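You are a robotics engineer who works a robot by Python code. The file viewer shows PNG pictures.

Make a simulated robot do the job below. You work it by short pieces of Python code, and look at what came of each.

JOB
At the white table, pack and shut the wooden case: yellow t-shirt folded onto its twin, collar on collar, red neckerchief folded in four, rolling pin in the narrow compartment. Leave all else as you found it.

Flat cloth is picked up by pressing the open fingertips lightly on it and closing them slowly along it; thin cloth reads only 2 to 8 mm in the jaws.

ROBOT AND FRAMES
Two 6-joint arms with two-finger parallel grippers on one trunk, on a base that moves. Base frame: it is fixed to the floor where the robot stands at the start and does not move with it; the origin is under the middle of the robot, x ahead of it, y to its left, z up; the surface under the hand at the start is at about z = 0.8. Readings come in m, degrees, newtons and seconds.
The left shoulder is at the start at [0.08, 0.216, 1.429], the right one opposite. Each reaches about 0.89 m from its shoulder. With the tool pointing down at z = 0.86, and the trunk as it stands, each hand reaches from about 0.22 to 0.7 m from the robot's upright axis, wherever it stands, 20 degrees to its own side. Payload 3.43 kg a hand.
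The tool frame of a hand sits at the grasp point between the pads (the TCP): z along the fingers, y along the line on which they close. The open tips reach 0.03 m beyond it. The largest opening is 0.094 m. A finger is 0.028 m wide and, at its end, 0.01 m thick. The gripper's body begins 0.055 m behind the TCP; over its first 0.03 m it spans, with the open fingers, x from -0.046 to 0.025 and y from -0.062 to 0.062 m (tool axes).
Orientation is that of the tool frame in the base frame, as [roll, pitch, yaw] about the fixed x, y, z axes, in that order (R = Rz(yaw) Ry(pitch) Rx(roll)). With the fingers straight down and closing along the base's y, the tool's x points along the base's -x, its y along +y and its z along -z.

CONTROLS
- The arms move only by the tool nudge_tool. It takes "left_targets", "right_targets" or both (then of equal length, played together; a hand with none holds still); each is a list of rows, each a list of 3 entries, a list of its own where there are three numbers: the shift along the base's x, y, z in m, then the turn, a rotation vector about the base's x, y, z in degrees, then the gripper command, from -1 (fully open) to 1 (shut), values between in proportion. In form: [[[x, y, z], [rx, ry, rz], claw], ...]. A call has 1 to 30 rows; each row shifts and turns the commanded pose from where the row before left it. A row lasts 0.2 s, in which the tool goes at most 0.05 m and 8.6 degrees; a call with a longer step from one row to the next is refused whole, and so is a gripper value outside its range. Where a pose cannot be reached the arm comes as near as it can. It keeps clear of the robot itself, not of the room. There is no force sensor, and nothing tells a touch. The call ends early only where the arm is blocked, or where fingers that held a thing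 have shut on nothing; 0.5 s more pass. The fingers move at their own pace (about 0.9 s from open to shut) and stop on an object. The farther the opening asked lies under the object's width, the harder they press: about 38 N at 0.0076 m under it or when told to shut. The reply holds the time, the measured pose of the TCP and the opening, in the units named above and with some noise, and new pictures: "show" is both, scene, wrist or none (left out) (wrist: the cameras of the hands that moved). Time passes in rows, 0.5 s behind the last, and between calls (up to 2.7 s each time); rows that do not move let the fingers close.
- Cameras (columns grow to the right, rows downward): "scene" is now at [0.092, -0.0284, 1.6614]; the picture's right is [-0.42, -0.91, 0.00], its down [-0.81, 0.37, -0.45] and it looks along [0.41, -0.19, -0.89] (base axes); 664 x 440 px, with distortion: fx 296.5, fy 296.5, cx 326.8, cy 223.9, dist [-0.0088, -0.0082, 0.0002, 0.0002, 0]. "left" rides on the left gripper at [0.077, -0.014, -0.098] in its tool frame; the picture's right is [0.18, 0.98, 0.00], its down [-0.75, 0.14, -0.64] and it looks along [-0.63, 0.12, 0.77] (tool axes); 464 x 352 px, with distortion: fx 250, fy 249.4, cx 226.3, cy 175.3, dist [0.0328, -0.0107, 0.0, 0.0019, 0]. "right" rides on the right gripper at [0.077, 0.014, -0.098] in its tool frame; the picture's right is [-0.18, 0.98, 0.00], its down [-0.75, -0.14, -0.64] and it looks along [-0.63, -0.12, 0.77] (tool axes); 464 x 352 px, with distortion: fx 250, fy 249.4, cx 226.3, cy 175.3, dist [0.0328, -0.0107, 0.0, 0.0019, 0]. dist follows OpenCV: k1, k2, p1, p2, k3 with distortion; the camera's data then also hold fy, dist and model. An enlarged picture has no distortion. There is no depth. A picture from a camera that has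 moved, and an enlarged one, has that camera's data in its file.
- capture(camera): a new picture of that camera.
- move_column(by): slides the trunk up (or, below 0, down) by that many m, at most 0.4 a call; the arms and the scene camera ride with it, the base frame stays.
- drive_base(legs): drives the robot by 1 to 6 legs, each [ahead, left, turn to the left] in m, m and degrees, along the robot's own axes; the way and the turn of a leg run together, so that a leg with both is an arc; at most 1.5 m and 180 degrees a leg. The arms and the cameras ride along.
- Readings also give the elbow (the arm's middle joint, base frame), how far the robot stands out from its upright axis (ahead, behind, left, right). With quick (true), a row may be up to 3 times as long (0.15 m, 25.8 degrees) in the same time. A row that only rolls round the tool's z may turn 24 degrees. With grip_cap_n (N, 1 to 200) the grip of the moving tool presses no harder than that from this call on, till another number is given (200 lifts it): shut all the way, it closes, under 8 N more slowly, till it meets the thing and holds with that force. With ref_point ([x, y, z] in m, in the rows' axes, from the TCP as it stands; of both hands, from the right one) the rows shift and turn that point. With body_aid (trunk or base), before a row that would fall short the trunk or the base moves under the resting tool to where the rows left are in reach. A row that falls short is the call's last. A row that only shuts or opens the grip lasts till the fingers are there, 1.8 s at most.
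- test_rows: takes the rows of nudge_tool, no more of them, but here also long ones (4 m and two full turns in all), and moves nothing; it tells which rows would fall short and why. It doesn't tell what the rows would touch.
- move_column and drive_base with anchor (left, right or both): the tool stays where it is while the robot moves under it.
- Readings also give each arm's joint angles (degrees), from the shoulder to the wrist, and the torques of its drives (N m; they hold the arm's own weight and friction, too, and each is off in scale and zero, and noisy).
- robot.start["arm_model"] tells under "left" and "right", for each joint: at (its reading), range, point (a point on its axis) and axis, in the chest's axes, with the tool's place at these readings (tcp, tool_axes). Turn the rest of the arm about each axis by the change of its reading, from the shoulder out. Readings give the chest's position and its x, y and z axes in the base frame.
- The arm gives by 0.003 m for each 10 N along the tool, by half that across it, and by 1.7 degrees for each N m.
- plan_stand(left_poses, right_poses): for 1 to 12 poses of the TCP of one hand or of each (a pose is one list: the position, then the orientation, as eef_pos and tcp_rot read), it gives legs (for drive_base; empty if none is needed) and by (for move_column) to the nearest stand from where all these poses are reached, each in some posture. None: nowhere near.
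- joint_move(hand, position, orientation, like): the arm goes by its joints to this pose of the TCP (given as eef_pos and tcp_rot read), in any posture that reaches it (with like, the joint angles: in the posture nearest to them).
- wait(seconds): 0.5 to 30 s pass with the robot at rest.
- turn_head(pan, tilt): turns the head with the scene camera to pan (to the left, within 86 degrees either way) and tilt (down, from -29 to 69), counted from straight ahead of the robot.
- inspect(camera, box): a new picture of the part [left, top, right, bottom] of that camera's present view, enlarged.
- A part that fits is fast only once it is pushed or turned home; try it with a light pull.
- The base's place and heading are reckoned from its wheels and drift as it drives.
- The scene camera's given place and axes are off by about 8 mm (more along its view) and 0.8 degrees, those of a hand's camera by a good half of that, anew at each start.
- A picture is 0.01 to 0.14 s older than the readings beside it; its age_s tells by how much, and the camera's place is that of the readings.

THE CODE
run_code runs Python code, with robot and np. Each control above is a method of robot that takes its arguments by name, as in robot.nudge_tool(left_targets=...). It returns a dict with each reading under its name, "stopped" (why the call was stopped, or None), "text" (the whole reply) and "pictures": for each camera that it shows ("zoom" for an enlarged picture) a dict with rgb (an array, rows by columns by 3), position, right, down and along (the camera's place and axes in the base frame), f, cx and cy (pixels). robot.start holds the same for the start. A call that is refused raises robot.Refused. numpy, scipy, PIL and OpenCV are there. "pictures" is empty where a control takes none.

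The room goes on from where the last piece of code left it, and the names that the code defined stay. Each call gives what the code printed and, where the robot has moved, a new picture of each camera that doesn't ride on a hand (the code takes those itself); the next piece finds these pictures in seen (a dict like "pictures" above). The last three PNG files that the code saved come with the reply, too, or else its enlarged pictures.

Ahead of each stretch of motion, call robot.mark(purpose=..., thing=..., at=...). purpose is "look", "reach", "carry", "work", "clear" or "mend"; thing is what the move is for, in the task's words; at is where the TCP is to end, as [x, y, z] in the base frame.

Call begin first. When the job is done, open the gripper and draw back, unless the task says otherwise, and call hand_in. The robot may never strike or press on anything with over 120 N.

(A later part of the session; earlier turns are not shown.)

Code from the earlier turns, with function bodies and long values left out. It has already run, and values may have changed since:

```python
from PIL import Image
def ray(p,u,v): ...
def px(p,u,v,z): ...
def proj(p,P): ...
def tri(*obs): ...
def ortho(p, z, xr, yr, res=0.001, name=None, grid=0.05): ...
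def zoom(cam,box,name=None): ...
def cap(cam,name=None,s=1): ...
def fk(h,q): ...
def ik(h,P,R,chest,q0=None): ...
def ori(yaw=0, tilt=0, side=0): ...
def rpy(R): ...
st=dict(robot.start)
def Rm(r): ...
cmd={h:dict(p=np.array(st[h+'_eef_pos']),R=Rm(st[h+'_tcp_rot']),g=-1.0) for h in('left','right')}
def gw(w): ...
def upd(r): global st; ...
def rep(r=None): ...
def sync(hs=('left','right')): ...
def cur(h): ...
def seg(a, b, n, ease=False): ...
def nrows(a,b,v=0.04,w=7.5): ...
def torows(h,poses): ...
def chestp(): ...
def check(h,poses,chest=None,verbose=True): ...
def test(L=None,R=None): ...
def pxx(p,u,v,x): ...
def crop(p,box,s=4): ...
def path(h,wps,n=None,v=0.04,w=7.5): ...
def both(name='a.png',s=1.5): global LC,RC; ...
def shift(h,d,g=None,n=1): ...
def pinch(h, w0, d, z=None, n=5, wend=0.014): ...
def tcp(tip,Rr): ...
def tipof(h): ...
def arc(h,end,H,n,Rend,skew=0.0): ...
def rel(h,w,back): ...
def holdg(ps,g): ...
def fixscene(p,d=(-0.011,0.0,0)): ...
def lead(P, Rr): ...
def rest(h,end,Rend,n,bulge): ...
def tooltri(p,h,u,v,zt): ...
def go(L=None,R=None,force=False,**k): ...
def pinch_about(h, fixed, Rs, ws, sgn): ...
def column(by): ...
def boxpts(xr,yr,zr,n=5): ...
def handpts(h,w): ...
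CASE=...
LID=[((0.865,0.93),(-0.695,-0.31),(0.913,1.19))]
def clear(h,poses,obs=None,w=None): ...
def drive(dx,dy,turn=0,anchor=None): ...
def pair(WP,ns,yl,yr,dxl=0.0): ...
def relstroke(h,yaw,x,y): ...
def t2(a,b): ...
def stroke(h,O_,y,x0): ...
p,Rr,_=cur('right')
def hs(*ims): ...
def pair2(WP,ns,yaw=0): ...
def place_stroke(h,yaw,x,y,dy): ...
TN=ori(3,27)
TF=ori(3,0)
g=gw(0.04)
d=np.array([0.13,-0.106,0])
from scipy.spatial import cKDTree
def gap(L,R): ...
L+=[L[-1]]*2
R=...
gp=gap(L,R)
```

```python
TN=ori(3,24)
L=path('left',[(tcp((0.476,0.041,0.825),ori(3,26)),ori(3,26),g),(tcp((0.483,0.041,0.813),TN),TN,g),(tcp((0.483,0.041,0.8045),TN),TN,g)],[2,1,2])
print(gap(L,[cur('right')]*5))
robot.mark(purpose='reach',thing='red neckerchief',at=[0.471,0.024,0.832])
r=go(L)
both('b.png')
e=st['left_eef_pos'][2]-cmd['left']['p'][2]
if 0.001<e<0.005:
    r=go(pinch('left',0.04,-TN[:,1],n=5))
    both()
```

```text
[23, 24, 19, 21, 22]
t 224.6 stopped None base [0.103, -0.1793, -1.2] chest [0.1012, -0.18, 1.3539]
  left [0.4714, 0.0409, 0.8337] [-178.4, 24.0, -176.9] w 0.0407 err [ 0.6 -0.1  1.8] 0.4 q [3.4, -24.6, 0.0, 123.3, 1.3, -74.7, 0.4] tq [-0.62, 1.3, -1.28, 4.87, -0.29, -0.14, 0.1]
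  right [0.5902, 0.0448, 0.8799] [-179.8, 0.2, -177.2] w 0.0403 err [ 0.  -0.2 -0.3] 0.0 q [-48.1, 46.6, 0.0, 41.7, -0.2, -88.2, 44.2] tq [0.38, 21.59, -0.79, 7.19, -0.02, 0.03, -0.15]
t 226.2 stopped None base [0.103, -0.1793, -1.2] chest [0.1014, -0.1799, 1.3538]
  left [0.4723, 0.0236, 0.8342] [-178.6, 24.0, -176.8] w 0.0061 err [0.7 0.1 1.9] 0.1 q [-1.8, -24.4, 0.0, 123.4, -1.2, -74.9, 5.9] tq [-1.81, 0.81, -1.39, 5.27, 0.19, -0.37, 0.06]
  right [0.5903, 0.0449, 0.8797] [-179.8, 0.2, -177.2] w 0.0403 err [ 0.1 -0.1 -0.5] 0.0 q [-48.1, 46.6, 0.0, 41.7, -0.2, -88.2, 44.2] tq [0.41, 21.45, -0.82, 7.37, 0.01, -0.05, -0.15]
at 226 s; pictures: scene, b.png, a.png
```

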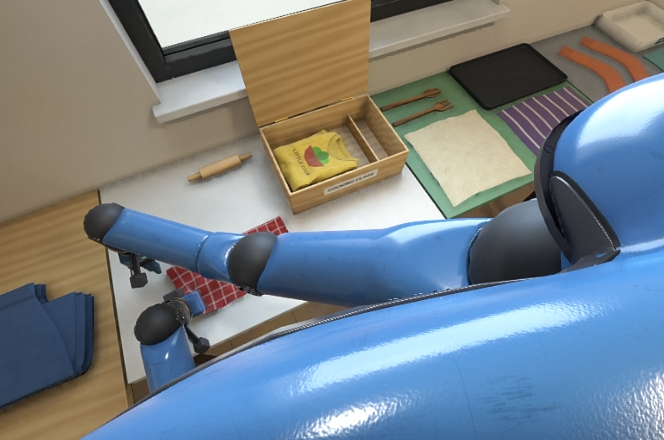

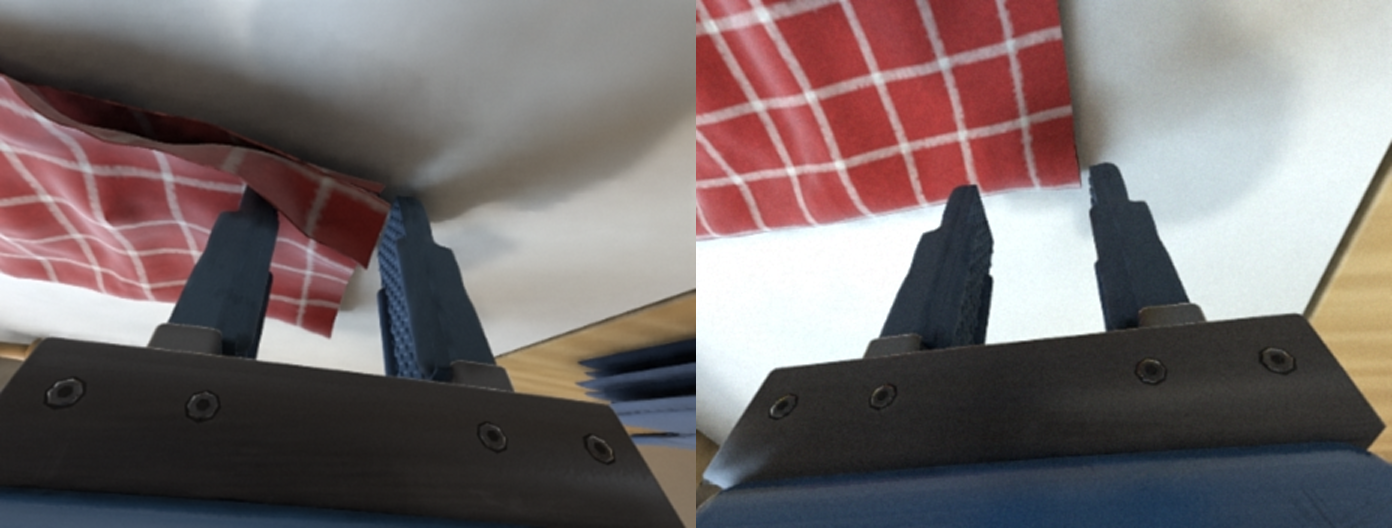

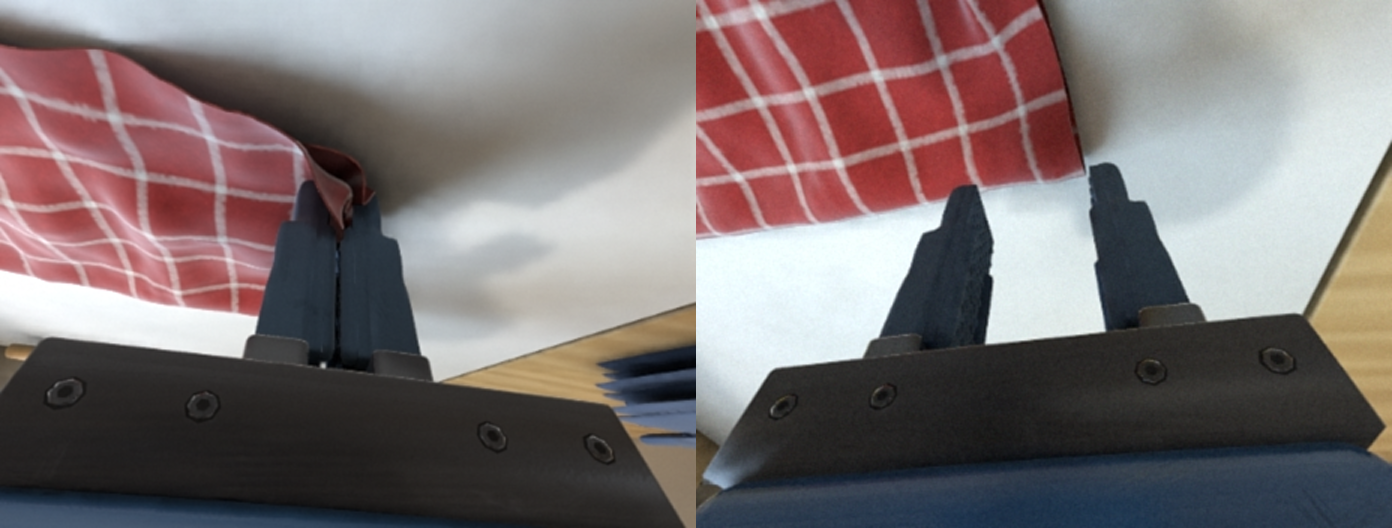

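```python
print(px(RC,(1085-696)/1.5,175/1.5,0.812))
TN=ori(3,35)
L=path('left',[(tcp((0.480,0.0235,0.816),TN),TN,1.0)],[2]);L+=[L[-1]]*3
R=path('right',[(tcp((0.588,0.048,0.845),TF),TF,g),(tcp((0.584,0.051,0.812),TF),TF,g),(tcp((0.584,0.051,0.7992),TF),TF,g)],[1,2,2])
gp=gap(L,R);print(gp);assert min(gp)>=10
robot.mark(purpose='reach',thing='red neckerchief',at=[0.584,0.034,0.83])
r=go(L,R)
both('b.png')
e=st['right_eef_pos'][2]-cmd['right']['p'][2]
if 0.001<e<0.005:
    r=go(None,pinch('right',0.04,-TF[:,1],n=5))
    both()
```

```text
[0.59823421 0.06814424 0.812     ]
[30, 32, 22, 19, 16]
t 227.9 stopped None base [0.103, -0.1794, -1.2] chest [0.1013, -0.1803, 1.3539]
  left [0.4625, 0.0228, 0.841] [-178.0, 34.8, -176.5] w 0.004 err [-0.3 -0.7  0.4] 0.2 q [-2.9, -31.7, 0.0, 125.3, -2.7, -58.9, 7.6] tq [-1.12, 0.9, -1.72, 7.05, -0.21, 0.23, 0.2]
  right [0.585, 0.0509, 0.8317] [-180.0, 0.0, -177.2] w 0.0403 err [ 1.  -0.1  2.5] 0.2 q [-48.8, 56.0, 0.0, 13.6, 0.0, -69.6, 44.9] tq [0.65, 19.15, -0.83, 4.89, 0.05, 0.29, -0.22]
t 230.5 stopped None base [0.103, -0.1793, -1.2] chest [0.1011, -0.1799, 1.3539]
  left [0.4624, 0.023, 0.8411] [-178.0, 34.8, -176.5] w 0.004 err [-0.4 -0.5  0.5] 0.2 q [-2.9, -31.7, 0.0, 125.3, -2.7, -58.9, 7.6] tq [-1.72, 0.38, -1.44, 6.24, -0.25, 0.17, 0.16]
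  right [0.5853, 0.0347, 0.8317] [179.8, 0.2, -177.2] w 0.0025 err [0.4 1.2 2.5] 0.3 q [-47.7, 46.3, 0.0, 33.3, 0.1, -79.4, 43.8] tq [0.45, 16.81, -0.79, 5.25, -0.31, -0.27, -0.09]
at 231 s; pictures: scene, b.png, a.png
```

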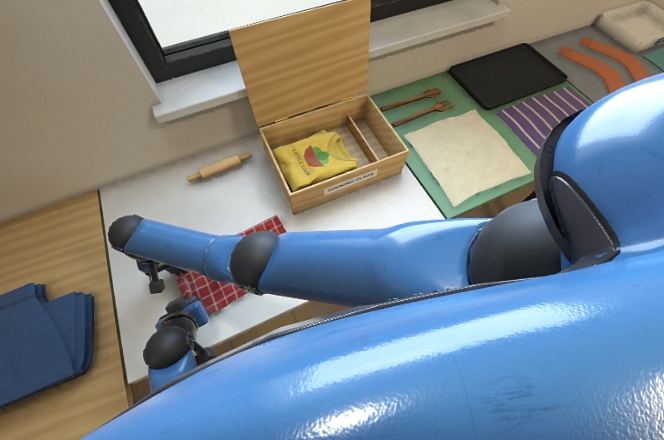

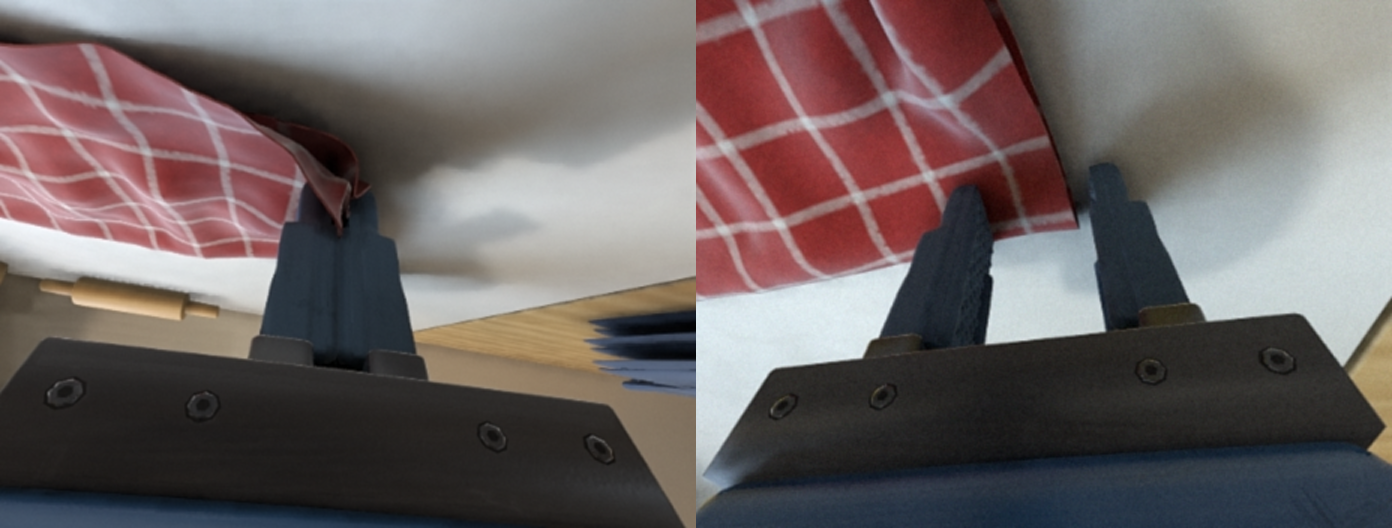

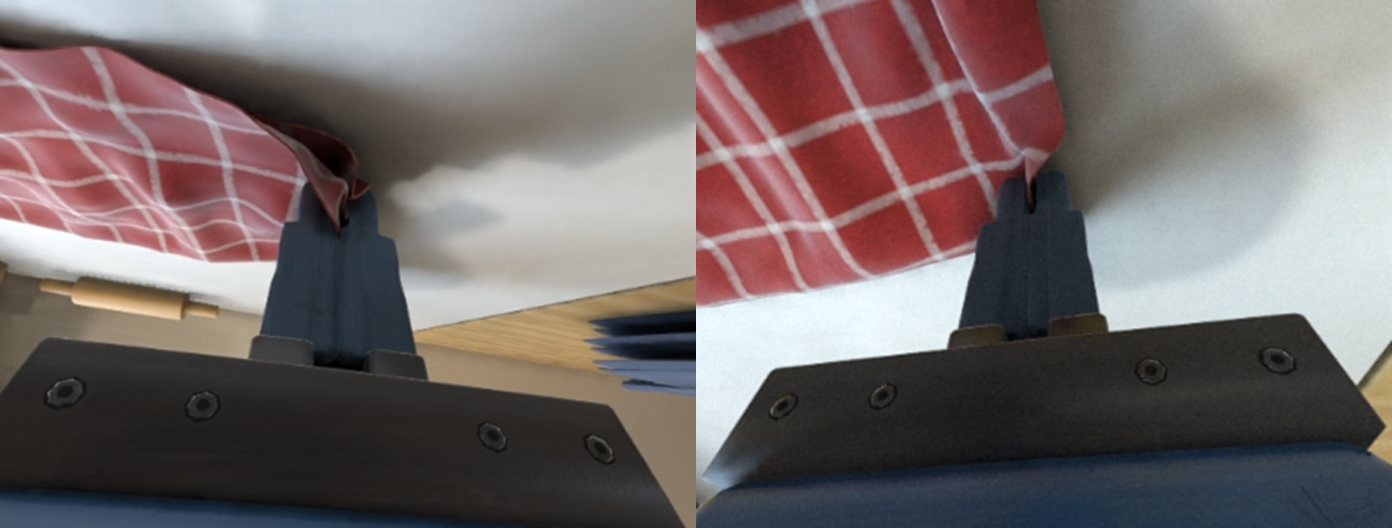

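```python
EL=ori(0,31,-4);ER=ori(0,-2,0)
L=arc('left',(0.490,-0.228,0.836),0.07,16,EL);R=arc('right',(0.599,-0.224,0.830),0.078,16,ER)
print(gap(L,R),min(clear('right',R)));t=test(L,R)
```

```text
[17, 17, 18, 19, 21, 22, 23, 23, 24, 25, 25, 25, 25, 25, 24, 23] (22, 0)
every row is in reach
at 234 s; pictures: scene
```

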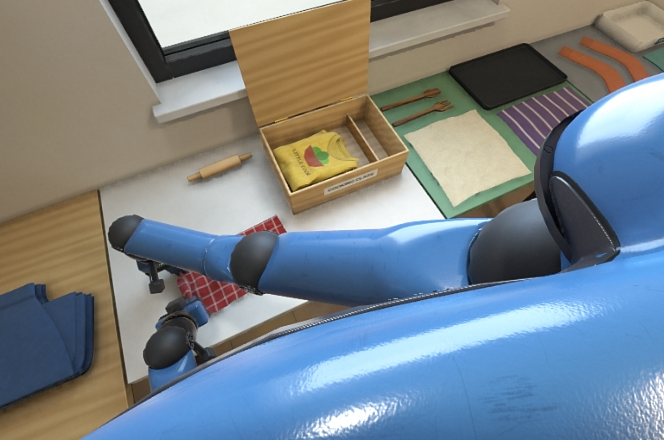

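```python
robot.mark(purpose='work',thing='red neckerchief',at=R[-1][0].tolist())
r=go(L,R)
both()
Z=zoom('scene',[190,190,330,310],'b.png')
Image.fromarray(hs(ortho(LC,0.808,(0.42,0.66),(-0.32,-0.06),res=0.0004,grid=0.02),ortho(RC,0.808,(0.42,0.66),(-0.32,-0.06),res=0.0004,grid=0.02))).save('c.png')
```

```text
t 238.3 stopped None base [0.103, -0.1794, -1.2] chest [0.102, -0.18, 1.3539]
  left [0.4752, -0.2263, 0.8616] [-175.2, 31.0, -177.9] w 0.004 err [ 0.7 -0.1 -0.1] 0.4 q [-52.3, -7.2, 0.0, 112.3, -22.2, -82.9, 52.6] tq [-1.15, 10.9, -1.52, 6.7, -0.79, 0.06, 0.12]
  right [0.6003, -0.2249, 0.8598] [179.9, -2.0, -180.0] w 0.0025 err [ 0.3 -0.9 -0.2] 0.1 q [-22.9, 17.9, 0.0, 86.8, 0.8, -106.5, 22.0] tq [0.39, 14.03, -0.9, 7.65, 0.02, -0.15, -0.13]
at 239 s; pictures: scene, a.png, b.png, c.png
```

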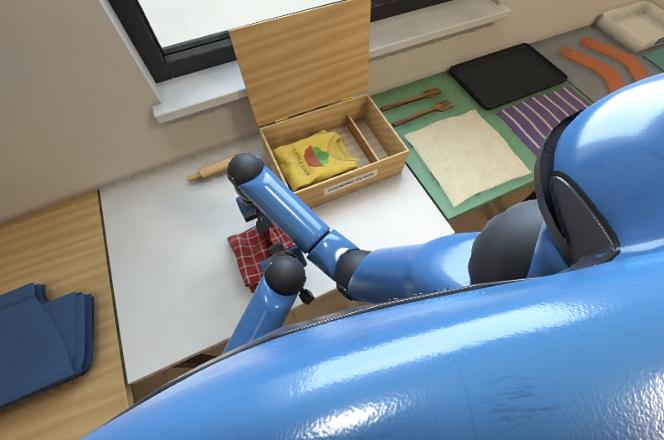

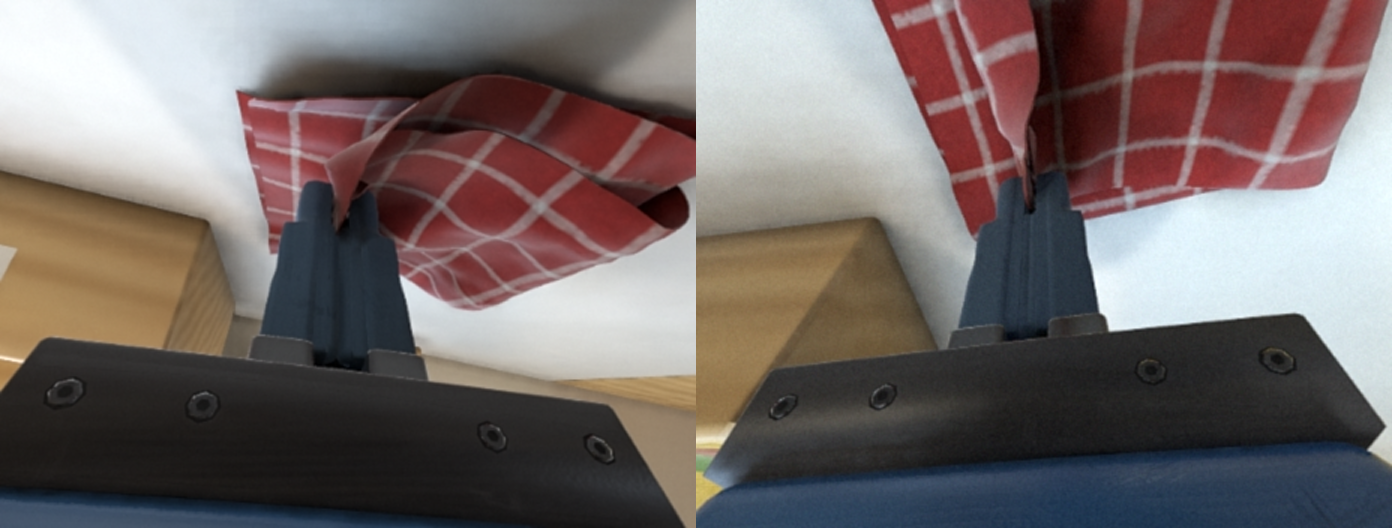

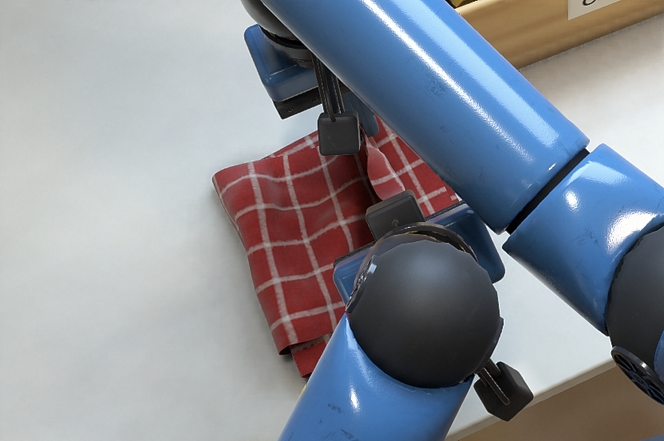

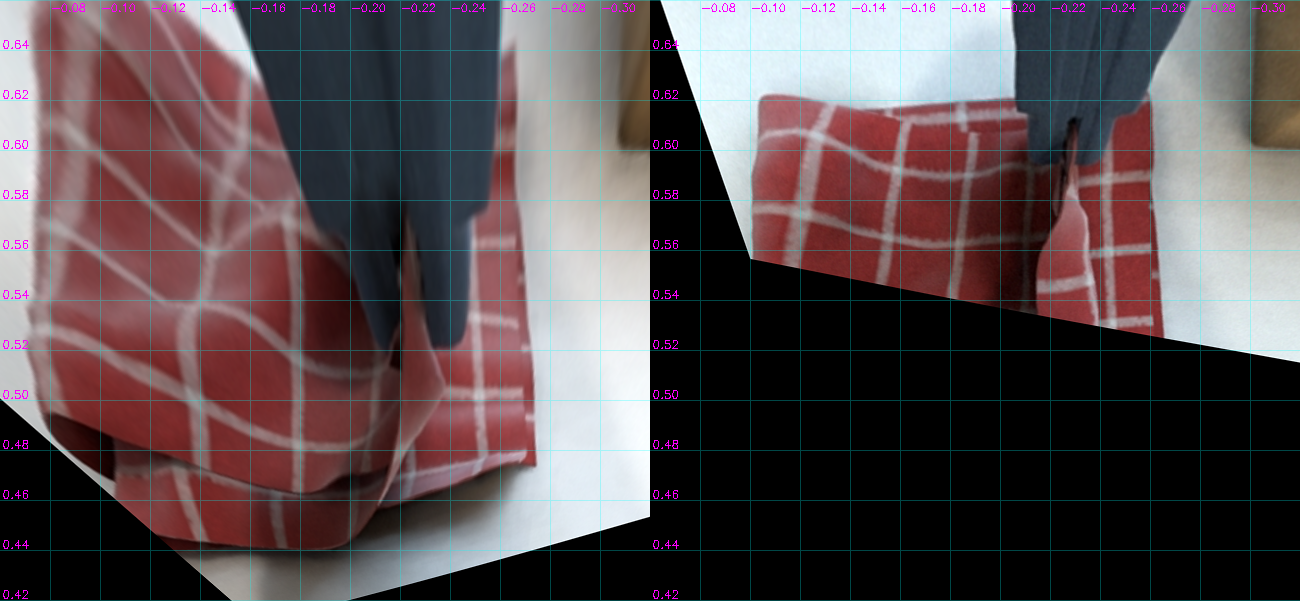

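```python
G=gw(0.024)
def rs(h,x,y,z,t):
    a=cmd[h]['R']
    P=path(h,[(tcp((x,y,z),a),a,1.0)],[2])
    P+=[(P[-1][0],a,G)]
    b=ori(0,t,-12)
    P+=seg(P[-1],(tcp((x-0.003,y-0.028,z-0.002),b),b,G),3)
    P+=seg(P[-1],(tcp((x-0.003,y-0.026,z+0.05),b),b,G),2)
    return P
L=rs('left',0.490,-0.233,0.828,31);R=rs('right',0.599,-0.228,0.821,0)
c=ori(0,25,-8);L+=seg(L[-1],(tcp((0.46,-0.17,0.90),c),c,G),3)
c=ori(0,5,-4);R+=seg(R[-1],(tcp((0.60,-0.20,0.90),c),c,G),3)
CASE0=CASE;CASE=[((a[0],a[1]),(b[0]+0.004,b[1]+0.005),c_) for a,b,c_ in CASE0]
print(gap(L,R),clear('right',R))
assert min(clear('right',R))[0]>=6 and min(gap(L,R))>=10
r=go(L,R)
both()
Z=zoom('scene',[190,190,330,310],'b.png')
Image.fromarray(hs(ortho(LC,0.812,(0.42,0.66),(-0.32,-0.06),res=0.0004,grid=0.02),ortho(RC,0.812,(0.42,0.66),(-0.32,-0.06),res=0.0004,grid=0.02))).save('c.png')
```

```text
[23, 23, 23, 21, 20, 18, 18, 18, 20, 22, 25] [(15, 0), (13, 0), (13, 0), (10, 0), (7, 0), (5, 0), (18, 0), (19, 0), (36, 0), (52, 2), (70, 2)]
Traceback (most recent call last):
  File "code103", line 16, in <module>
    assert min(clear('right',R))[0]>=6 and min(gap(L,R))>=10
           ^^^^^^^^^^^^^^^^^^^^^^^^^^^^^^^^^^^^^^^^^^^^^^^^^
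AssertionError
at 239 s; pictures: none, as the robot has not moved
```

```python
L=rs('left',0.489,-0.233,0.828,31);R=rs('right',0.595,-0.225,0.822,0)
c=ori(0,25,-8);L+=seg(L[-1],(tcp((0.46,-0.17,0.90),c),c,G),3)
c=ori(0,5,-4);R+=seg(R[-1],(tcp((0.60,-0.20,0.90),c),c,G),3)
print(gap(L,R),clear('right',R))
assert min(clear('right',R))[0]>=6 and min(gap(L,R))>=10
r=go(L,R)
both()
Z=zoom('scene',[190,190,330,310],'b.png')
Image.fromarray(hs(ortho(LC,0.812,(0.42,0.66),(-0.32,-0.06),res=0.0004,grid=0.02),ortho(RC,0.812,(0.42,0.66),(-0.32,-0.06),res=0.0004,grid=0.02))).save('c.png')
```

```text
[22, 21, 21, 19, 18, 16, 16, 16, 18, 21, 25] [(17, 0), (16, 0), (16, 0), (13, 0), (10, 0), (8, 0), (21, 0), (22, 0), (38, 2), (54, 2), (70, 2)]
Traceback (most recent call last):
  File "code104", line 7, in <module>
    r=go(L,R)
  File "code31", line 12, in go
    assert 'every row is in reach' in t,t
           ^^^^^^^^^^^^^^^^^^^^^^^^^^^^
AssertionError: right hand would fall short: row 8 (row 8: joint 5 at its end (1 is at the shoulder); short by 0.003 m and 0.0 degrees; no clear posture reaches the last pose from here; it does with the base 0.0 m ahead and 0.1 to the left; it does with the tool turned by [15.0, 0.0, 1.0] degrees about the base axes; with body_aid the robot looks for a place from which the rows are in reach)
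at 241 s; pictures: scene
```

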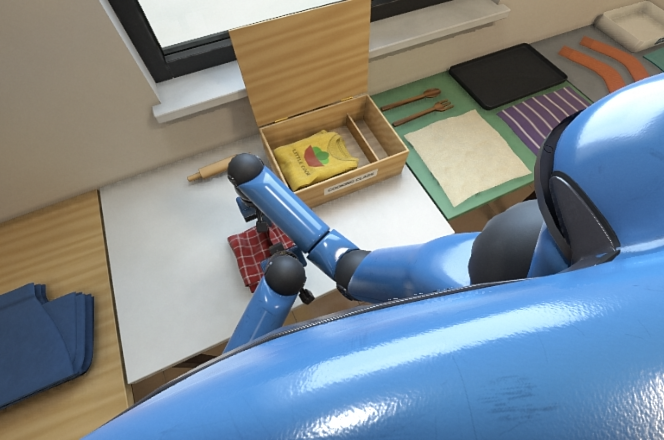

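```python
def rs(h,x,y,z,t,t2):
    a=cmd[h]['R']
    P=path(h,[(tcp((x,y,z),a),a,1.0)],[2])
    P+=[(P[-1][0],a,G)]
    b=ori(0,t,-12)
    P+=seg(P[-1],(tcp((x-0.003,y-0.028,z-0.002),b),b,G),3)
    b=ori(0,t2,-8)
    P+=seg(P[-1],(tcp((x-0.003-0.008*(h=='left'),y-0.02,z+0.048),b),b,G),2)
    return P
L=rs('left',0.489,-0.233,0.828,31,32);R=rs('right',0.595,-0.225,0.822,0,3)
c=ori(0,27,-8);L+=seg(L[-1],(tcp((0.455,-0.165,0.90),c),c,G),3)
c=ori(0,9,0);R+=seg(R[-1],(tcp((0.605,-0.20,0.895),c),c,G),3)
print(gap(L,R),clear('right',R))
assert min(clear('right',R))[0]>=6 and min(gap(L,R))>=10
r=go(L,R)
both()
Z=zoom('scene',[190,190,330,310],'b.png')
Image.fromarray(hs(ortho(LC,0.812,(0.42,0.66),(-0.32,-0.06),res=0.0004,grid=0.02),ortho(RC,0.812,(0.42,0.66),(-0.32,-0.06),res=0.0004,grid=0.02))).save('c.png')
```

```text
[22, 21, 21, 19, 18, 16, 17, 16, 20, 25, 29] [(17, 0), (16, 0), (16, 0), (13, 0), (10, 0), (8, 0), (23, 2), (26, 2), (40, 2), (53, 2), (67, 2)]
STOPPED time: 242.9
left_eef_pos: [0.4735, -0.2343, 0.8529]
left_tcp_rot: [-174.4, 30.9, -177.1]
left_width: 0.0241
left_joint angles: [-53.3, -6.7, 0.0, 110.2, -22.4, -81.4, 54.7]
left_joint torques: [-1.26, 11.23, -1.75, 6.58, -0.83, 0.02, 0.09]
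left_elbow: [0.183, 0.039, 0.99]
right_eef_pos: [0.5961, -0.2287, 0.8513]
right_tcp_rot: [-178.8, -1.9, 179.9]
right_width: 0.0245
right_joint angles: [-23.2, 17.0, 0.0, 86.5, -0.4, -105.7, 22.1]
right_joint torques: [0.37, 14.45, -0.73, 7.61, 0.04, -0.13, -0.17]
right_elbow: [0.308, -0.344, 1.018]
left joints allow a turn about the tool's z of: [190.0, -60.0]
right joints allow a turn about the tool's z of: [150.0, -190.0]
trunk travel left (down, up): [-0.685, 0.155]
robot x, y, heading: [0.103, -0.1793, -1.2]
stands out: [0.55, 0.36, 0.32, 0.32]
chest position: [0.102, -0.1802, 1.3539]
chest axes: [[0.9998, -0.0193, -0.0003], [0.0193, 0.9998, 0.0001], [0.0003, -0.0001, 1.0]]
head pan, tilt: [-24.7, 63.1]
stopped in row 5 (left hand): the arm was blocked (arm near the other arm); the commanded pose is now the measured one
t 242.9 stopped stopped in row 5 (left hand): the arm was blocked (arm near the other arm); the commanded pose is now the measured one base [0.103, -0.1793, -1.2] chest [0.102, -0.1802, 1.3539]
  left [0.4735, -0.2343, 0.8529] [-174.4, 30.9, -177.1] w 0.0241 err [ 32.1 -73.  -73.6] 5.1 q [-53.3, -6.7, 0.0, 110.2, -22.4, -81.4, 54.7] tq [-1.26, 11.23, -1.75, 6.58, -0.83, 0.02, 0.09]
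  right [0.5961, -0.2287, 0.8513] [-178.8, -1.9, 179.9] w 0.0245 err [ -4.2 -28.7 -73.3] 11.0 q [-23.2, 17.0, 0.0, 86.5, -0.4, -105.7, 22.1] tq [0.37, 14.45, -0.73, 7.61, 0.04, -0.13, -0.17]
Traceback (most recent call last):
  File "code105", line 16, in <module>
    r=go(L,R)
  File "code31", line 18, in go
    sync(); raise RuntimeError(r['text'])
            ^^^^^^^^^^^^^^^^^^^^^^^^^^^^^
RuntimeError: time: 242.9
left_eef_pos: [0.4735, -0.2343, 0.8529]
left_tcp_rot: [-174.4, 30.9, -177.1]
left_width: 0.0241
left_joint angles: [-53.3, -6.7, 0.0, 110.2, -22.4, -81.4, 54.7]
left_joint torques: [-1.26, 11.23, -1.75, 6.58, -0.83, 0.02, 0.09]
left_elbow: [0.183, 0.039, 0.99]
right_eef_pos: [0.5961, -0.2287, 0.8513]
right_tcp_rot: [-178.8, -1.9, 179.9]
right_width: 0.0245
right_joint angles: [-23.2, 17.0, 0.0, 86.5, -0.4, -105.7, 22.1]
right_joint torques: [0.37, 14.45, -0.73, 7.61, 0.04, -0.13, -0.17]
right_elbow: [0.308, -0.344, 1.018]
left joints allow a turn about the tool's z of: [190.0, -60.0]
right joints allow a turn about the tool's z of: [150.0, -190.0]
trunk travel left (down, up): [-0.685, 0.155]
robot x, y, heading: [0.103, -0.1793, -1.2]
stands out: [0.55, 0.36, 0.32, 0.32]
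chest position: [0.102, -0.1802, 1.3539]
chest axes: [[0.9998, -0.0193, -0.0003], [0.0193, 0.9998, 0.0001], [0.0003, -0.0001, 1.0]]
head pan, tilt: [-24.7, 63.1]
stopped in row 5 (left hand): the arm was blocked (arm near the other arm); the commanded pose is now the measured one
at 243 s; pictures: scene
```

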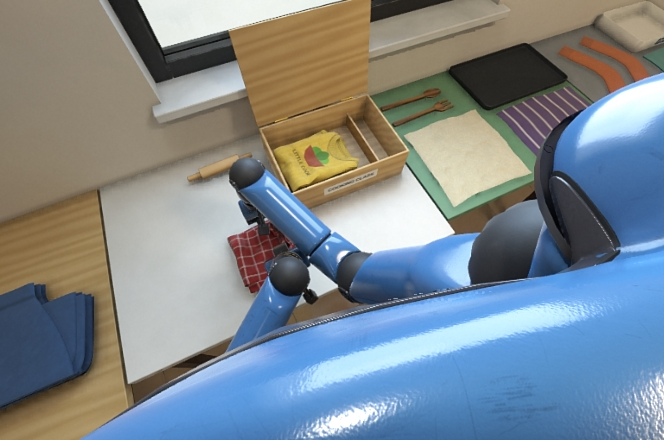

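```python
sync()
for h in cmd: cmd[h]['g']=G
both()
Z=zoom('scene',[190,190,330,310],'b.png')
def armpts(h,q=None):
    q=st[h+'_joint angles'] if q is None else q
    p,Rr,pts=fk(h,q);C=np.array(st['chest axes']).T
    return [C@x+chestp() for x in pts]
for h in cmd: print(h,np.round(armpts(h),3)[[1,3,4,5]])
```

```text
left [[ 0.186  0.034  1.354]
 [ 0.183  0.038  0.99 ]
 [ 0.245 -0.049  0.978]
 [ 0.367 -0.22   1.028]]
right [[ 0.177 -0.397  1.354]
 [ 0.308 -0.344  1.018]
 [ 0.408 -0.304  1.006]
 [ 0.603 -0.225  1.056]]
at 243 s; pictures: a.png, b.png
```

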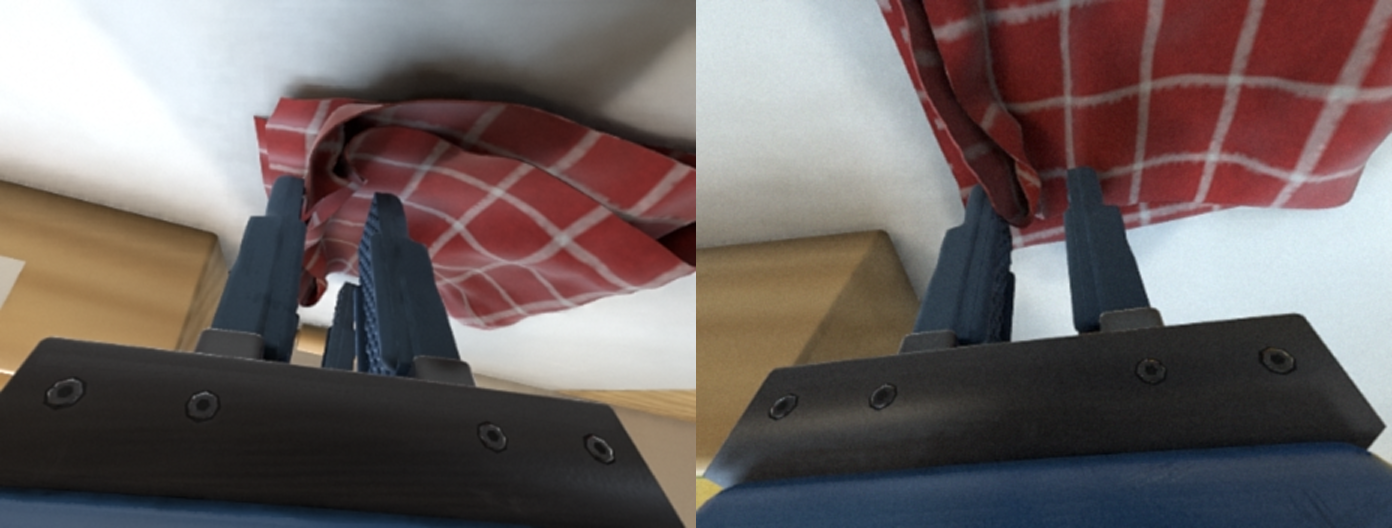

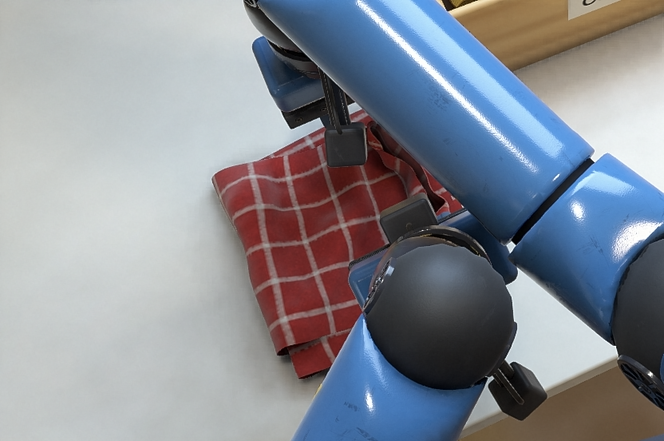

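```python
import inspect as _i
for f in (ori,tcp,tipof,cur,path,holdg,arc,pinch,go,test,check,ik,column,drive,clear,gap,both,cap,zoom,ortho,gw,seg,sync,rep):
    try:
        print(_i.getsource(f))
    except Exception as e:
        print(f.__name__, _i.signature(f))
p=cap()
print(type(p))
```

```text
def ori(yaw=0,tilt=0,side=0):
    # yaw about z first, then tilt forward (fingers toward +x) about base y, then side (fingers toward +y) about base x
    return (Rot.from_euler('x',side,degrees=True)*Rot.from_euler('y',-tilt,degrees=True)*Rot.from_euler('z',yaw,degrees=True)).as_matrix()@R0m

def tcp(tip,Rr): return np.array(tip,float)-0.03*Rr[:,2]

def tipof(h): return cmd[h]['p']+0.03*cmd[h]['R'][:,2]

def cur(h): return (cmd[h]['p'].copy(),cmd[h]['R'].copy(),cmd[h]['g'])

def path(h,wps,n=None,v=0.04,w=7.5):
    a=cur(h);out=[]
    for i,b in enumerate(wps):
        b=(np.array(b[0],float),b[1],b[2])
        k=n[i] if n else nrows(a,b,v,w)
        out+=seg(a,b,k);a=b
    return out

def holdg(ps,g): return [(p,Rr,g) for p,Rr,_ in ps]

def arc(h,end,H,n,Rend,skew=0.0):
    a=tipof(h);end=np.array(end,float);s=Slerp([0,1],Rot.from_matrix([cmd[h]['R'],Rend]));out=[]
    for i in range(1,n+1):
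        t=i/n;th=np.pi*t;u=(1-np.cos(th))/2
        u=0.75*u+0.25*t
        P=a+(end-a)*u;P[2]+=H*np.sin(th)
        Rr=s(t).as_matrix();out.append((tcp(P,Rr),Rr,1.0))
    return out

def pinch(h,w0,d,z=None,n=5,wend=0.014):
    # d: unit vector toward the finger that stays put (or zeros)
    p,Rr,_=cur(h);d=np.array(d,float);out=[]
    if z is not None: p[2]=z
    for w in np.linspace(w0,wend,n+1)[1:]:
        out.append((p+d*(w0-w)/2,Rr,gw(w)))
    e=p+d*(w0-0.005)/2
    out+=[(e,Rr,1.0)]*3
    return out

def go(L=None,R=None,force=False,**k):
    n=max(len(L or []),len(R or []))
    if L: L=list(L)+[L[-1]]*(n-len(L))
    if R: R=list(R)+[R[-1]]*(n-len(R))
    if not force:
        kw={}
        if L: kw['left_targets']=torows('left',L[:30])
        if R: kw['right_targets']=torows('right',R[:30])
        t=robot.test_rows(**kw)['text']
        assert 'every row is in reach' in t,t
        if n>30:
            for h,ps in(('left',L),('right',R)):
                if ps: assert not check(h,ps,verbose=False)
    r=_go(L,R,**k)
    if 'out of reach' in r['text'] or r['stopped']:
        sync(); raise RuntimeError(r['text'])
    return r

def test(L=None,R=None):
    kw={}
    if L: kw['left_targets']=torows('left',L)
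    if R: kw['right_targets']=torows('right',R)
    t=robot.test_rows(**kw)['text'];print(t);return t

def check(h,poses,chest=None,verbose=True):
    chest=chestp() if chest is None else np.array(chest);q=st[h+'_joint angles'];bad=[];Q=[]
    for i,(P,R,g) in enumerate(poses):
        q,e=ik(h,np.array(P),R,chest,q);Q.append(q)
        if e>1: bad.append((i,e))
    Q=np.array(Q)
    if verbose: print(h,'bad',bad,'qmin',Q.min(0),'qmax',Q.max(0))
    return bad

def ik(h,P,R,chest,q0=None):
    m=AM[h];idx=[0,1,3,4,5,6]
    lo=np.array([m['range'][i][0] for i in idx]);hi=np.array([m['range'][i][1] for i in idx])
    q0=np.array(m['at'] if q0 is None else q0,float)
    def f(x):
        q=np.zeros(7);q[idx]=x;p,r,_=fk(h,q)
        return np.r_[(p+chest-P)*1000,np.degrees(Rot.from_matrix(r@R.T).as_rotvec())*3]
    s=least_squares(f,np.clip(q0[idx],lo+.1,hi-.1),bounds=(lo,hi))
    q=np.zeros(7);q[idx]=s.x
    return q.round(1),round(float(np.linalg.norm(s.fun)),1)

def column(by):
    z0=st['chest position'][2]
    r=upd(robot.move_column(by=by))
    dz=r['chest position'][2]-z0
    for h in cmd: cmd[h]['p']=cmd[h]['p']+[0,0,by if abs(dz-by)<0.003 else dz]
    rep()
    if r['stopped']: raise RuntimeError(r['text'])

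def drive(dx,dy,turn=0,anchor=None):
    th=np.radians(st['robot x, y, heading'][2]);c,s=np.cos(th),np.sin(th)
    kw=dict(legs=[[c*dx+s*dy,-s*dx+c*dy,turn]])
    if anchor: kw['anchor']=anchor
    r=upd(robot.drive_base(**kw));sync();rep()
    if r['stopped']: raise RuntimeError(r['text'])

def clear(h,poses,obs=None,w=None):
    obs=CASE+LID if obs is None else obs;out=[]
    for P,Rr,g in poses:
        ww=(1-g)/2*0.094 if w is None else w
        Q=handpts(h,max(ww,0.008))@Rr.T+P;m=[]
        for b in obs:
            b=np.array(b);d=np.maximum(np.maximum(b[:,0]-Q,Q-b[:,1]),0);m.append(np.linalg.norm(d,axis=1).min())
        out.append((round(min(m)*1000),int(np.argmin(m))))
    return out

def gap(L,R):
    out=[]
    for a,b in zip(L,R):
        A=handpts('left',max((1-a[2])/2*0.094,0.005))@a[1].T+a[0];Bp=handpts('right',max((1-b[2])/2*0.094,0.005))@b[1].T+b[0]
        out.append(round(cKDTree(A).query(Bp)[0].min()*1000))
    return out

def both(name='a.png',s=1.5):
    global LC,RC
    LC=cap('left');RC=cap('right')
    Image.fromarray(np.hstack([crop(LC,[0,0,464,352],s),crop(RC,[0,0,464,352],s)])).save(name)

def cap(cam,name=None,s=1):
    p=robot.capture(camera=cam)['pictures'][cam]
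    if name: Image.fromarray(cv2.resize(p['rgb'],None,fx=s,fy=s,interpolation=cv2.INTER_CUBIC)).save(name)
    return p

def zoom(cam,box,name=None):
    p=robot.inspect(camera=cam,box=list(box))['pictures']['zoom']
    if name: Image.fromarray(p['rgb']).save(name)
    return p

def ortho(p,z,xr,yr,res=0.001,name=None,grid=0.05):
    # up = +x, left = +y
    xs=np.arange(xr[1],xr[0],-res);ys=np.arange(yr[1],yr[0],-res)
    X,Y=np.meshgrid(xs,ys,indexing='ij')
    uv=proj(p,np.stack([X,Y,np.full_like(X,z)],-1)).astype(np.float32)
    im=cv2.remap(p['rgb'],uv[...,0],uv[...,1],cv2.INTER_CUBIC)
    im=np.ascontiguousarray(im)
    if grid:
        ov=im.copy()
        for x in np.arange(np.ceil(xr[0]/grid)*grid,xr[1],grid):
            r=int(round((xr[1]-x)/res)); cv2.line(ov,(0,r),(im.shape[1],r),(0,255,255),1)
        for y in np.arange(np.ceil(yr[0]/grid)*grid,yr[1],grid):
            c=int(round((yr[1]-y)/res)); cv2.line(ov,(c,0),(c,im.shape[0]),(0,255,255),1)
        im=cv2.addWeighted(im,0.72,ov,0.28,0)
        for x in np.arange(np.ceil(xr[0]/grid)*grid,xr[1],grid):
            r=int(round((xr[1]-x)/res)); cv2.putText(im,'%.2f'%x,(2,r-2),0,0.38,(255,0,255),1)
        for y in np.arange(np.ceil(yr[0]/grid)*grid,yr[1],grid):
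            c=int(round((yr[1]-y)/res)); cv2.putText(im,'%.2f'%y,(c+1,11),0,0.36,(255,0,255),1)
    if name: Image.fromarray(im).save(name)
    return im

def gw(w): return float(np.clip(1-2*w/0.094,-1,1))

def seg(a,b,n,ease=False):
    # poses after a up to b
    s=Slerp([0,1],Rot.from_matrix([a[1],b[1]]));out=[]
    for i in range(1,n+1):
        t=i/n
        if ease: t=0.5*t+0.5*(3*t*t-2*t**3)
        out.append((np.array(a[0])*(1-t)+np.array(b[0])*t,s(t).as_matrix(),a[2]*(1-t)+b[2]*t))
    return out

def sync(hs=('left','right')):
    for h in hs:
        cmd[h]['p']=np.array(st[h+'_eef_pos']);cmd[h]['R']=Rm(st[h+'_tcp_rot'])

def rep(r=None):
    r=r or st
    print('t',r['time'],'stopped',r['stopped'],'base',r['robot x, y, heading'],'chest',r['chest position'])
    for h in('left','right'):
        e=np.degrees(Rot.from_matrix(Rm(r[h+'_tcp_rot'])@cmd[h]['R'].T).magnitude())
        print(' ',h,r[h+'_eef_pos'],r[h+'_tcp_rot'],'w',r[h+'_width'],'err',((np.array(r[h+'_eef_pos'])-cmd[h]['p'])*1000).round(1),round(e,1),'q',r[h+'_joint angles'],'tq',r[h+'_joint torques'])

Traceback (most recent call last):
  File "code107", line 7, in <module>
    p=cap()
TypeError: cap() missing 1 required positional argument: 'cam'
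at 243 s; pictures: none, as the robot has not moved
```

```python
print(CASE,LID)
S=cap('scene','s.png',1.6)
both('a.png')
rep()
```

```text
[((0.6, 0.868), (-0.318, -0.303), (0.8, 0.913)), ((0.596, 0.858), (-0.688, -0.671), (0.8, 0.913)), ((0.594, 0.614), (-0.6859999999999999, -0.303), (0.8, 0.913)), ((0.848, 0.87), (-0.6859999999999999, -0.303), (0.8, 0.913)), ((0.6, 0.86), (-0.61, -0.593), (0.8, 0.88))] [((0.865, 0.93), (-0.695, -0.31), (0.913, 1.19))]
t 242.9 stopped stopped in row 5 (left hand): the arm was blocked (arm near the other arm); the commanded pose is now the measured one base [0.103, -0.1793, -1.2] chest [0.102, -0.1802, 1.3539]
  left [0.4735, -0.2343, 0.8529] [-174.4, 30.9, -177.1] w 0.0241 err [0. 0. 0.] 0.0 q [-53.3, -6.7, 0.0, 110.2, -22.4, -81.4, 54.7] tq [-1.26, 11.23, -1.75, 6.58, -0.83, 0.02, 0.09]
  right [0.5961, -0.2287, 0.8513] [-178.8, -1.9, 179.9] w 0.0245 err [0. 0. 0.] 0.0 q [-23.2, 17.0, 0.0, 86.5, -0.4, -105.7, 22.1] tq [0.37, 14.45, -0.73, 7.61, 0.04, -0.13, -0.17]
at 243 s; pictures: s.png, a.png
```

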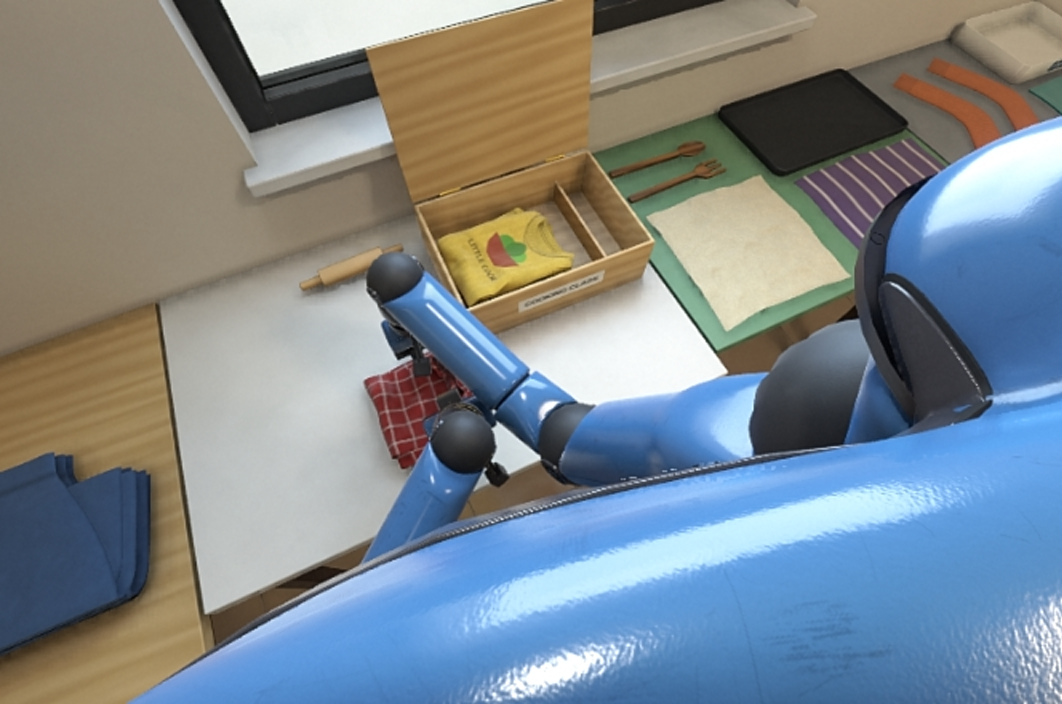

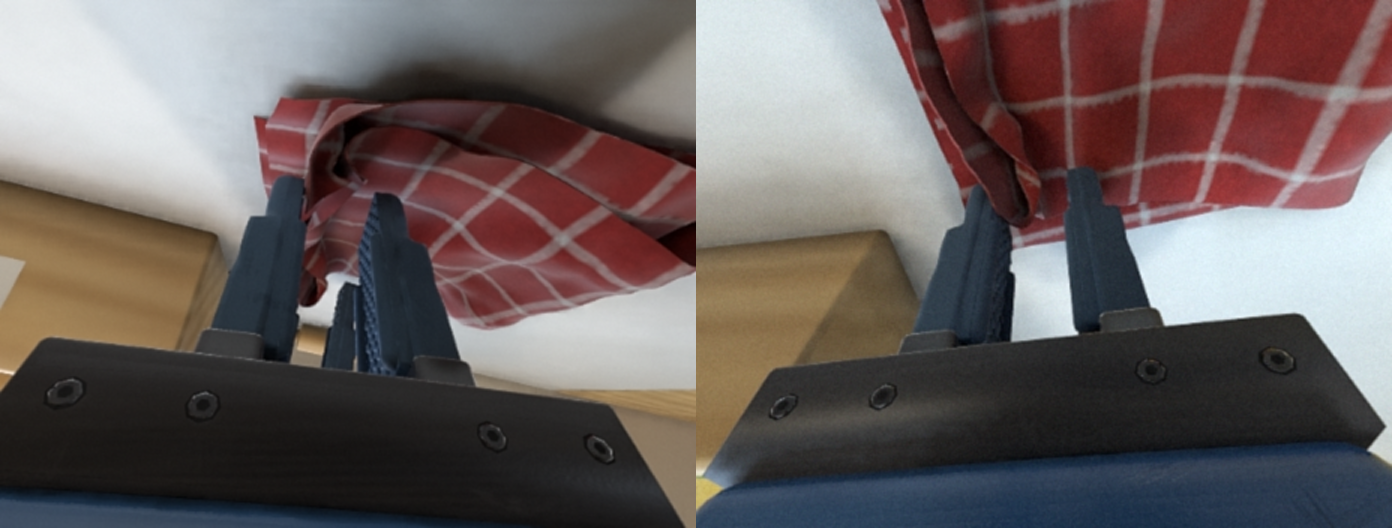

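```python
np.set_printoptions(precision=3,suppress=True)
print(np.array(armpts('left')));print(np.array(armpts('right')))
print(tipof('left'),tipof('right'))
def segd(a0,a1,b0,b1):
    A=np.linspace(a0,a1,30);B=np.linspace(b0,b1,30)
    return np.linalg.norm(A[:,None]-B[None],axis=2).min()
gl=cmd['left']['g'];Rl=cmd['left']['R'];t0=tipof('left')
R1=ori(-5,31,-4);Rp=ori(-70,25)
L=path('left',[(tcp(t0+[-0.012,0.002,0.028],Rl),Rl,gl),(tcp(t0+[-0.02,0.035,0.055],R1),R1,gl),(tcp([0.50,0.30,0.95],Rp),Rp,gl)],[2,1,12])
test(L)
ar=armpts('right');q=st['left_joint angles']
for P,Rr,g in L[:6]:
    q,e=ik('left',P,Rr,chestp(),q);al=armpts('left',q)
    print(P,e,[round(segd(al[3],al[5],ar[3],ar[5]),3),round(segd(al[5],P,ar[3],ar[5]),3)])
al=armpts('left');print(round(segd(al[3],al[5],ar[3],ar[5]),3))
z=zoom('right',(100,20,300,190),'z1.png');z=zoom('left',(130,40,330,210),'z2.png')
```

```text
[[ 0.186  0.034  1.456]
 [ 0.186  0.034  1.354]
 [ 0.178  0.044  1.246]
 [ 0.183  0.038  0.99 ]
 [ 0.245 -0.049  0.978]
 [ 0.367 -0.22   1.028]
 [ 0.403 -0.225  0.968]]
[[ 0.177 -0.397  1.456]
 [ 0.177 -0.397  1.354]
 [ 0.207 -0.385  1.25 ]
 [ 0.308 -0.344  1.018]
 [ 0.408 -0.304  1.006]
 [ 0.603 -0.225  1.056]
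 [ 0.6   -0.226  0.987]]
[ 0.489 -0.236  0.827] [ 0.595 -0.229  0.821]
left hand would fall short: row 2, 3 (row 2: the arm would meet the other arm; short by 0.012 m and 0.0 degrees; another posture of the arm reaches the last pose; with body_aid the robot looks for a place from which the rows are in reach)
[ 0.467 -0.233  0.867] 0.0 [np.float64(0.093), np.float64(0.085)]
[ 0.461 -0.232  0.881] 0.0 [np.float64(0.099), np.float64(0.085)]
[ 0.454 -0.2    0.908] 0.0 [np.float64(0.137), np.float64(0.109)]
[ 0.456 -0.158  0.914] 0.0 [np.float64(0.172), np.float64(0.144)]
[ 0.459 -0.116  0.919] 0.0 [np.float64(0.208), np.float64(0.179)]
[ 0.462 -0.075  0.925] 0.0 [np.float64(0.244), np.float64(0.214)]
0.093
at 243 s; pictures: scene, z1.png, z2.png
```

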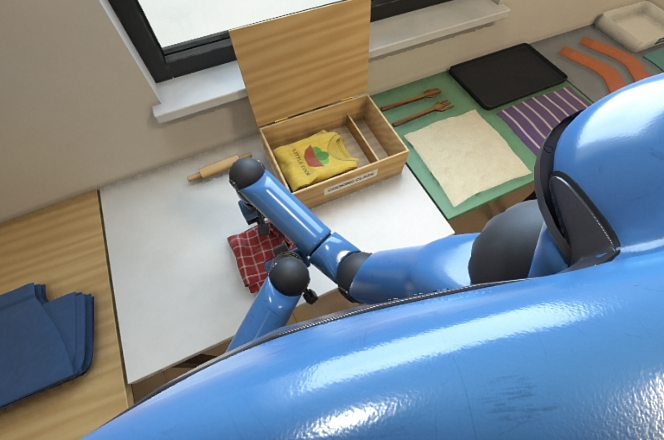

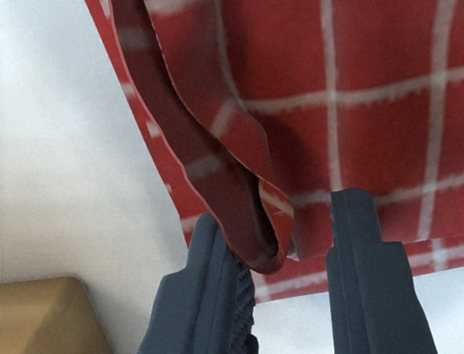

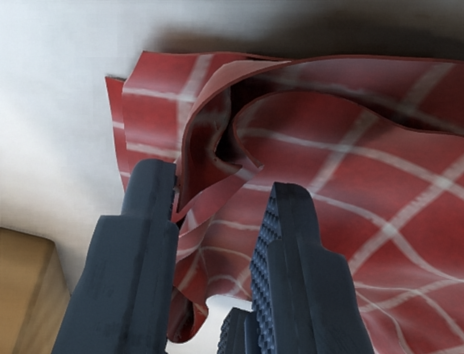

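```python
R1=ori(0,31,-12);R2=ori(-3,31,-16)
L=path('left',[(tcp(t0+[-0.012,0.0,0.024],R1),R1,gl),(tcp(t0+[-0.02,0.025,0.05],R2),R2,gl),(tcp([0.50,0.30,0.95],Rp),Rp,gl)],[2,1,12])
test(L)
ar=armpts('right');q=st['left_joint angles']
for P,Rr,g in L[:6]:
    q,e=ik('left',P,Rr,chestp(),q);al=armpts('left',q)
    print(P,e,[round(segd(al[3],al[5],ar[3],ar[5]),3),round(segd(al[5],P,ar[3],ar[5]),3)])
```

```text
every row is in reach
[ 0.468 -0.233  0.865] 0.0 [np.float64(0.103), np.float64(0.095)]
[ 0.462 -0.231  0.876] 0.0 [np.float64(0.118), np.float64(0.102)]
[ 0.454 -0.204  0.902] 0.0 [np.float64(0.16), np.float64(0.125)]
[ 0.456 -0.162  0.908] 0.0 [np.float64(0.194), np.float64(0.156)]
[ 0.459 -0.12   0.915] 0.0 [np.float64(0.229), np.float64(0.188)]
[ 0.462 -0.078  0.921] 0.0 [np.float64(0.263), np.float64(0.22)]
at 243 s; pictures: scene
```

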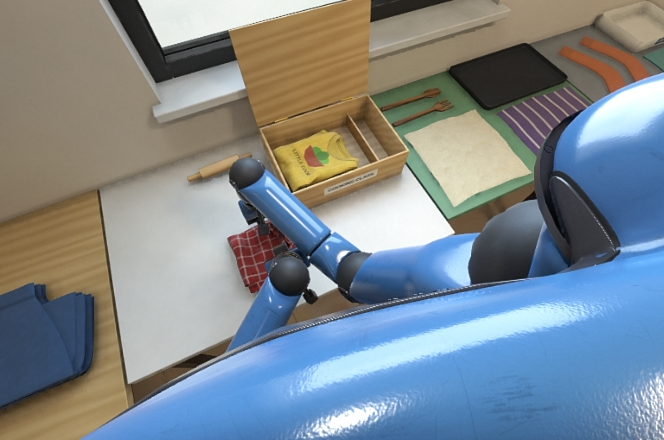

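```python
robot.mark(purpose="clear",thing="red neckerchief",at=[float(v) for v in L[-1][0]])
go(L,None)
both('a.png')
S=fixscene(cap('scene'))
Z=fixscene(zoom('scene',(205,200,325,310),'z1.png'))
```

```text
t 246.5 stopped None base [0.103, -0.1793, -1.2] chest [0.1017, -0.1805, 1.3539]
  left [0.487, 0.2997, 0.9786] [156.6, 8.2, 108.1] w 0.0241 err [-0.3 -0.3  1.4] 0.3 q [52.1, 5.4, 0.0, 123.0, 20.5, -111.0, -110.9] tq [-1.9, 14.65, -1.72, 5.52, 0.01, 0.13, 0.14]
  right [0.5959, -0.2287, 0.8514] [-178.8, -1.9, 179.9] w 0.0245 err [-0.2  0.   0.1] 0.0 q [-23.2, 17.0, 0.0, 86.5, -0.4, -105.7, 22.1] tq [0.39, 14.54, -0.85, 7.27, 0.01, -0.12, -0.16]
at 247 s; pictures: scene, a.png, z1.png
```

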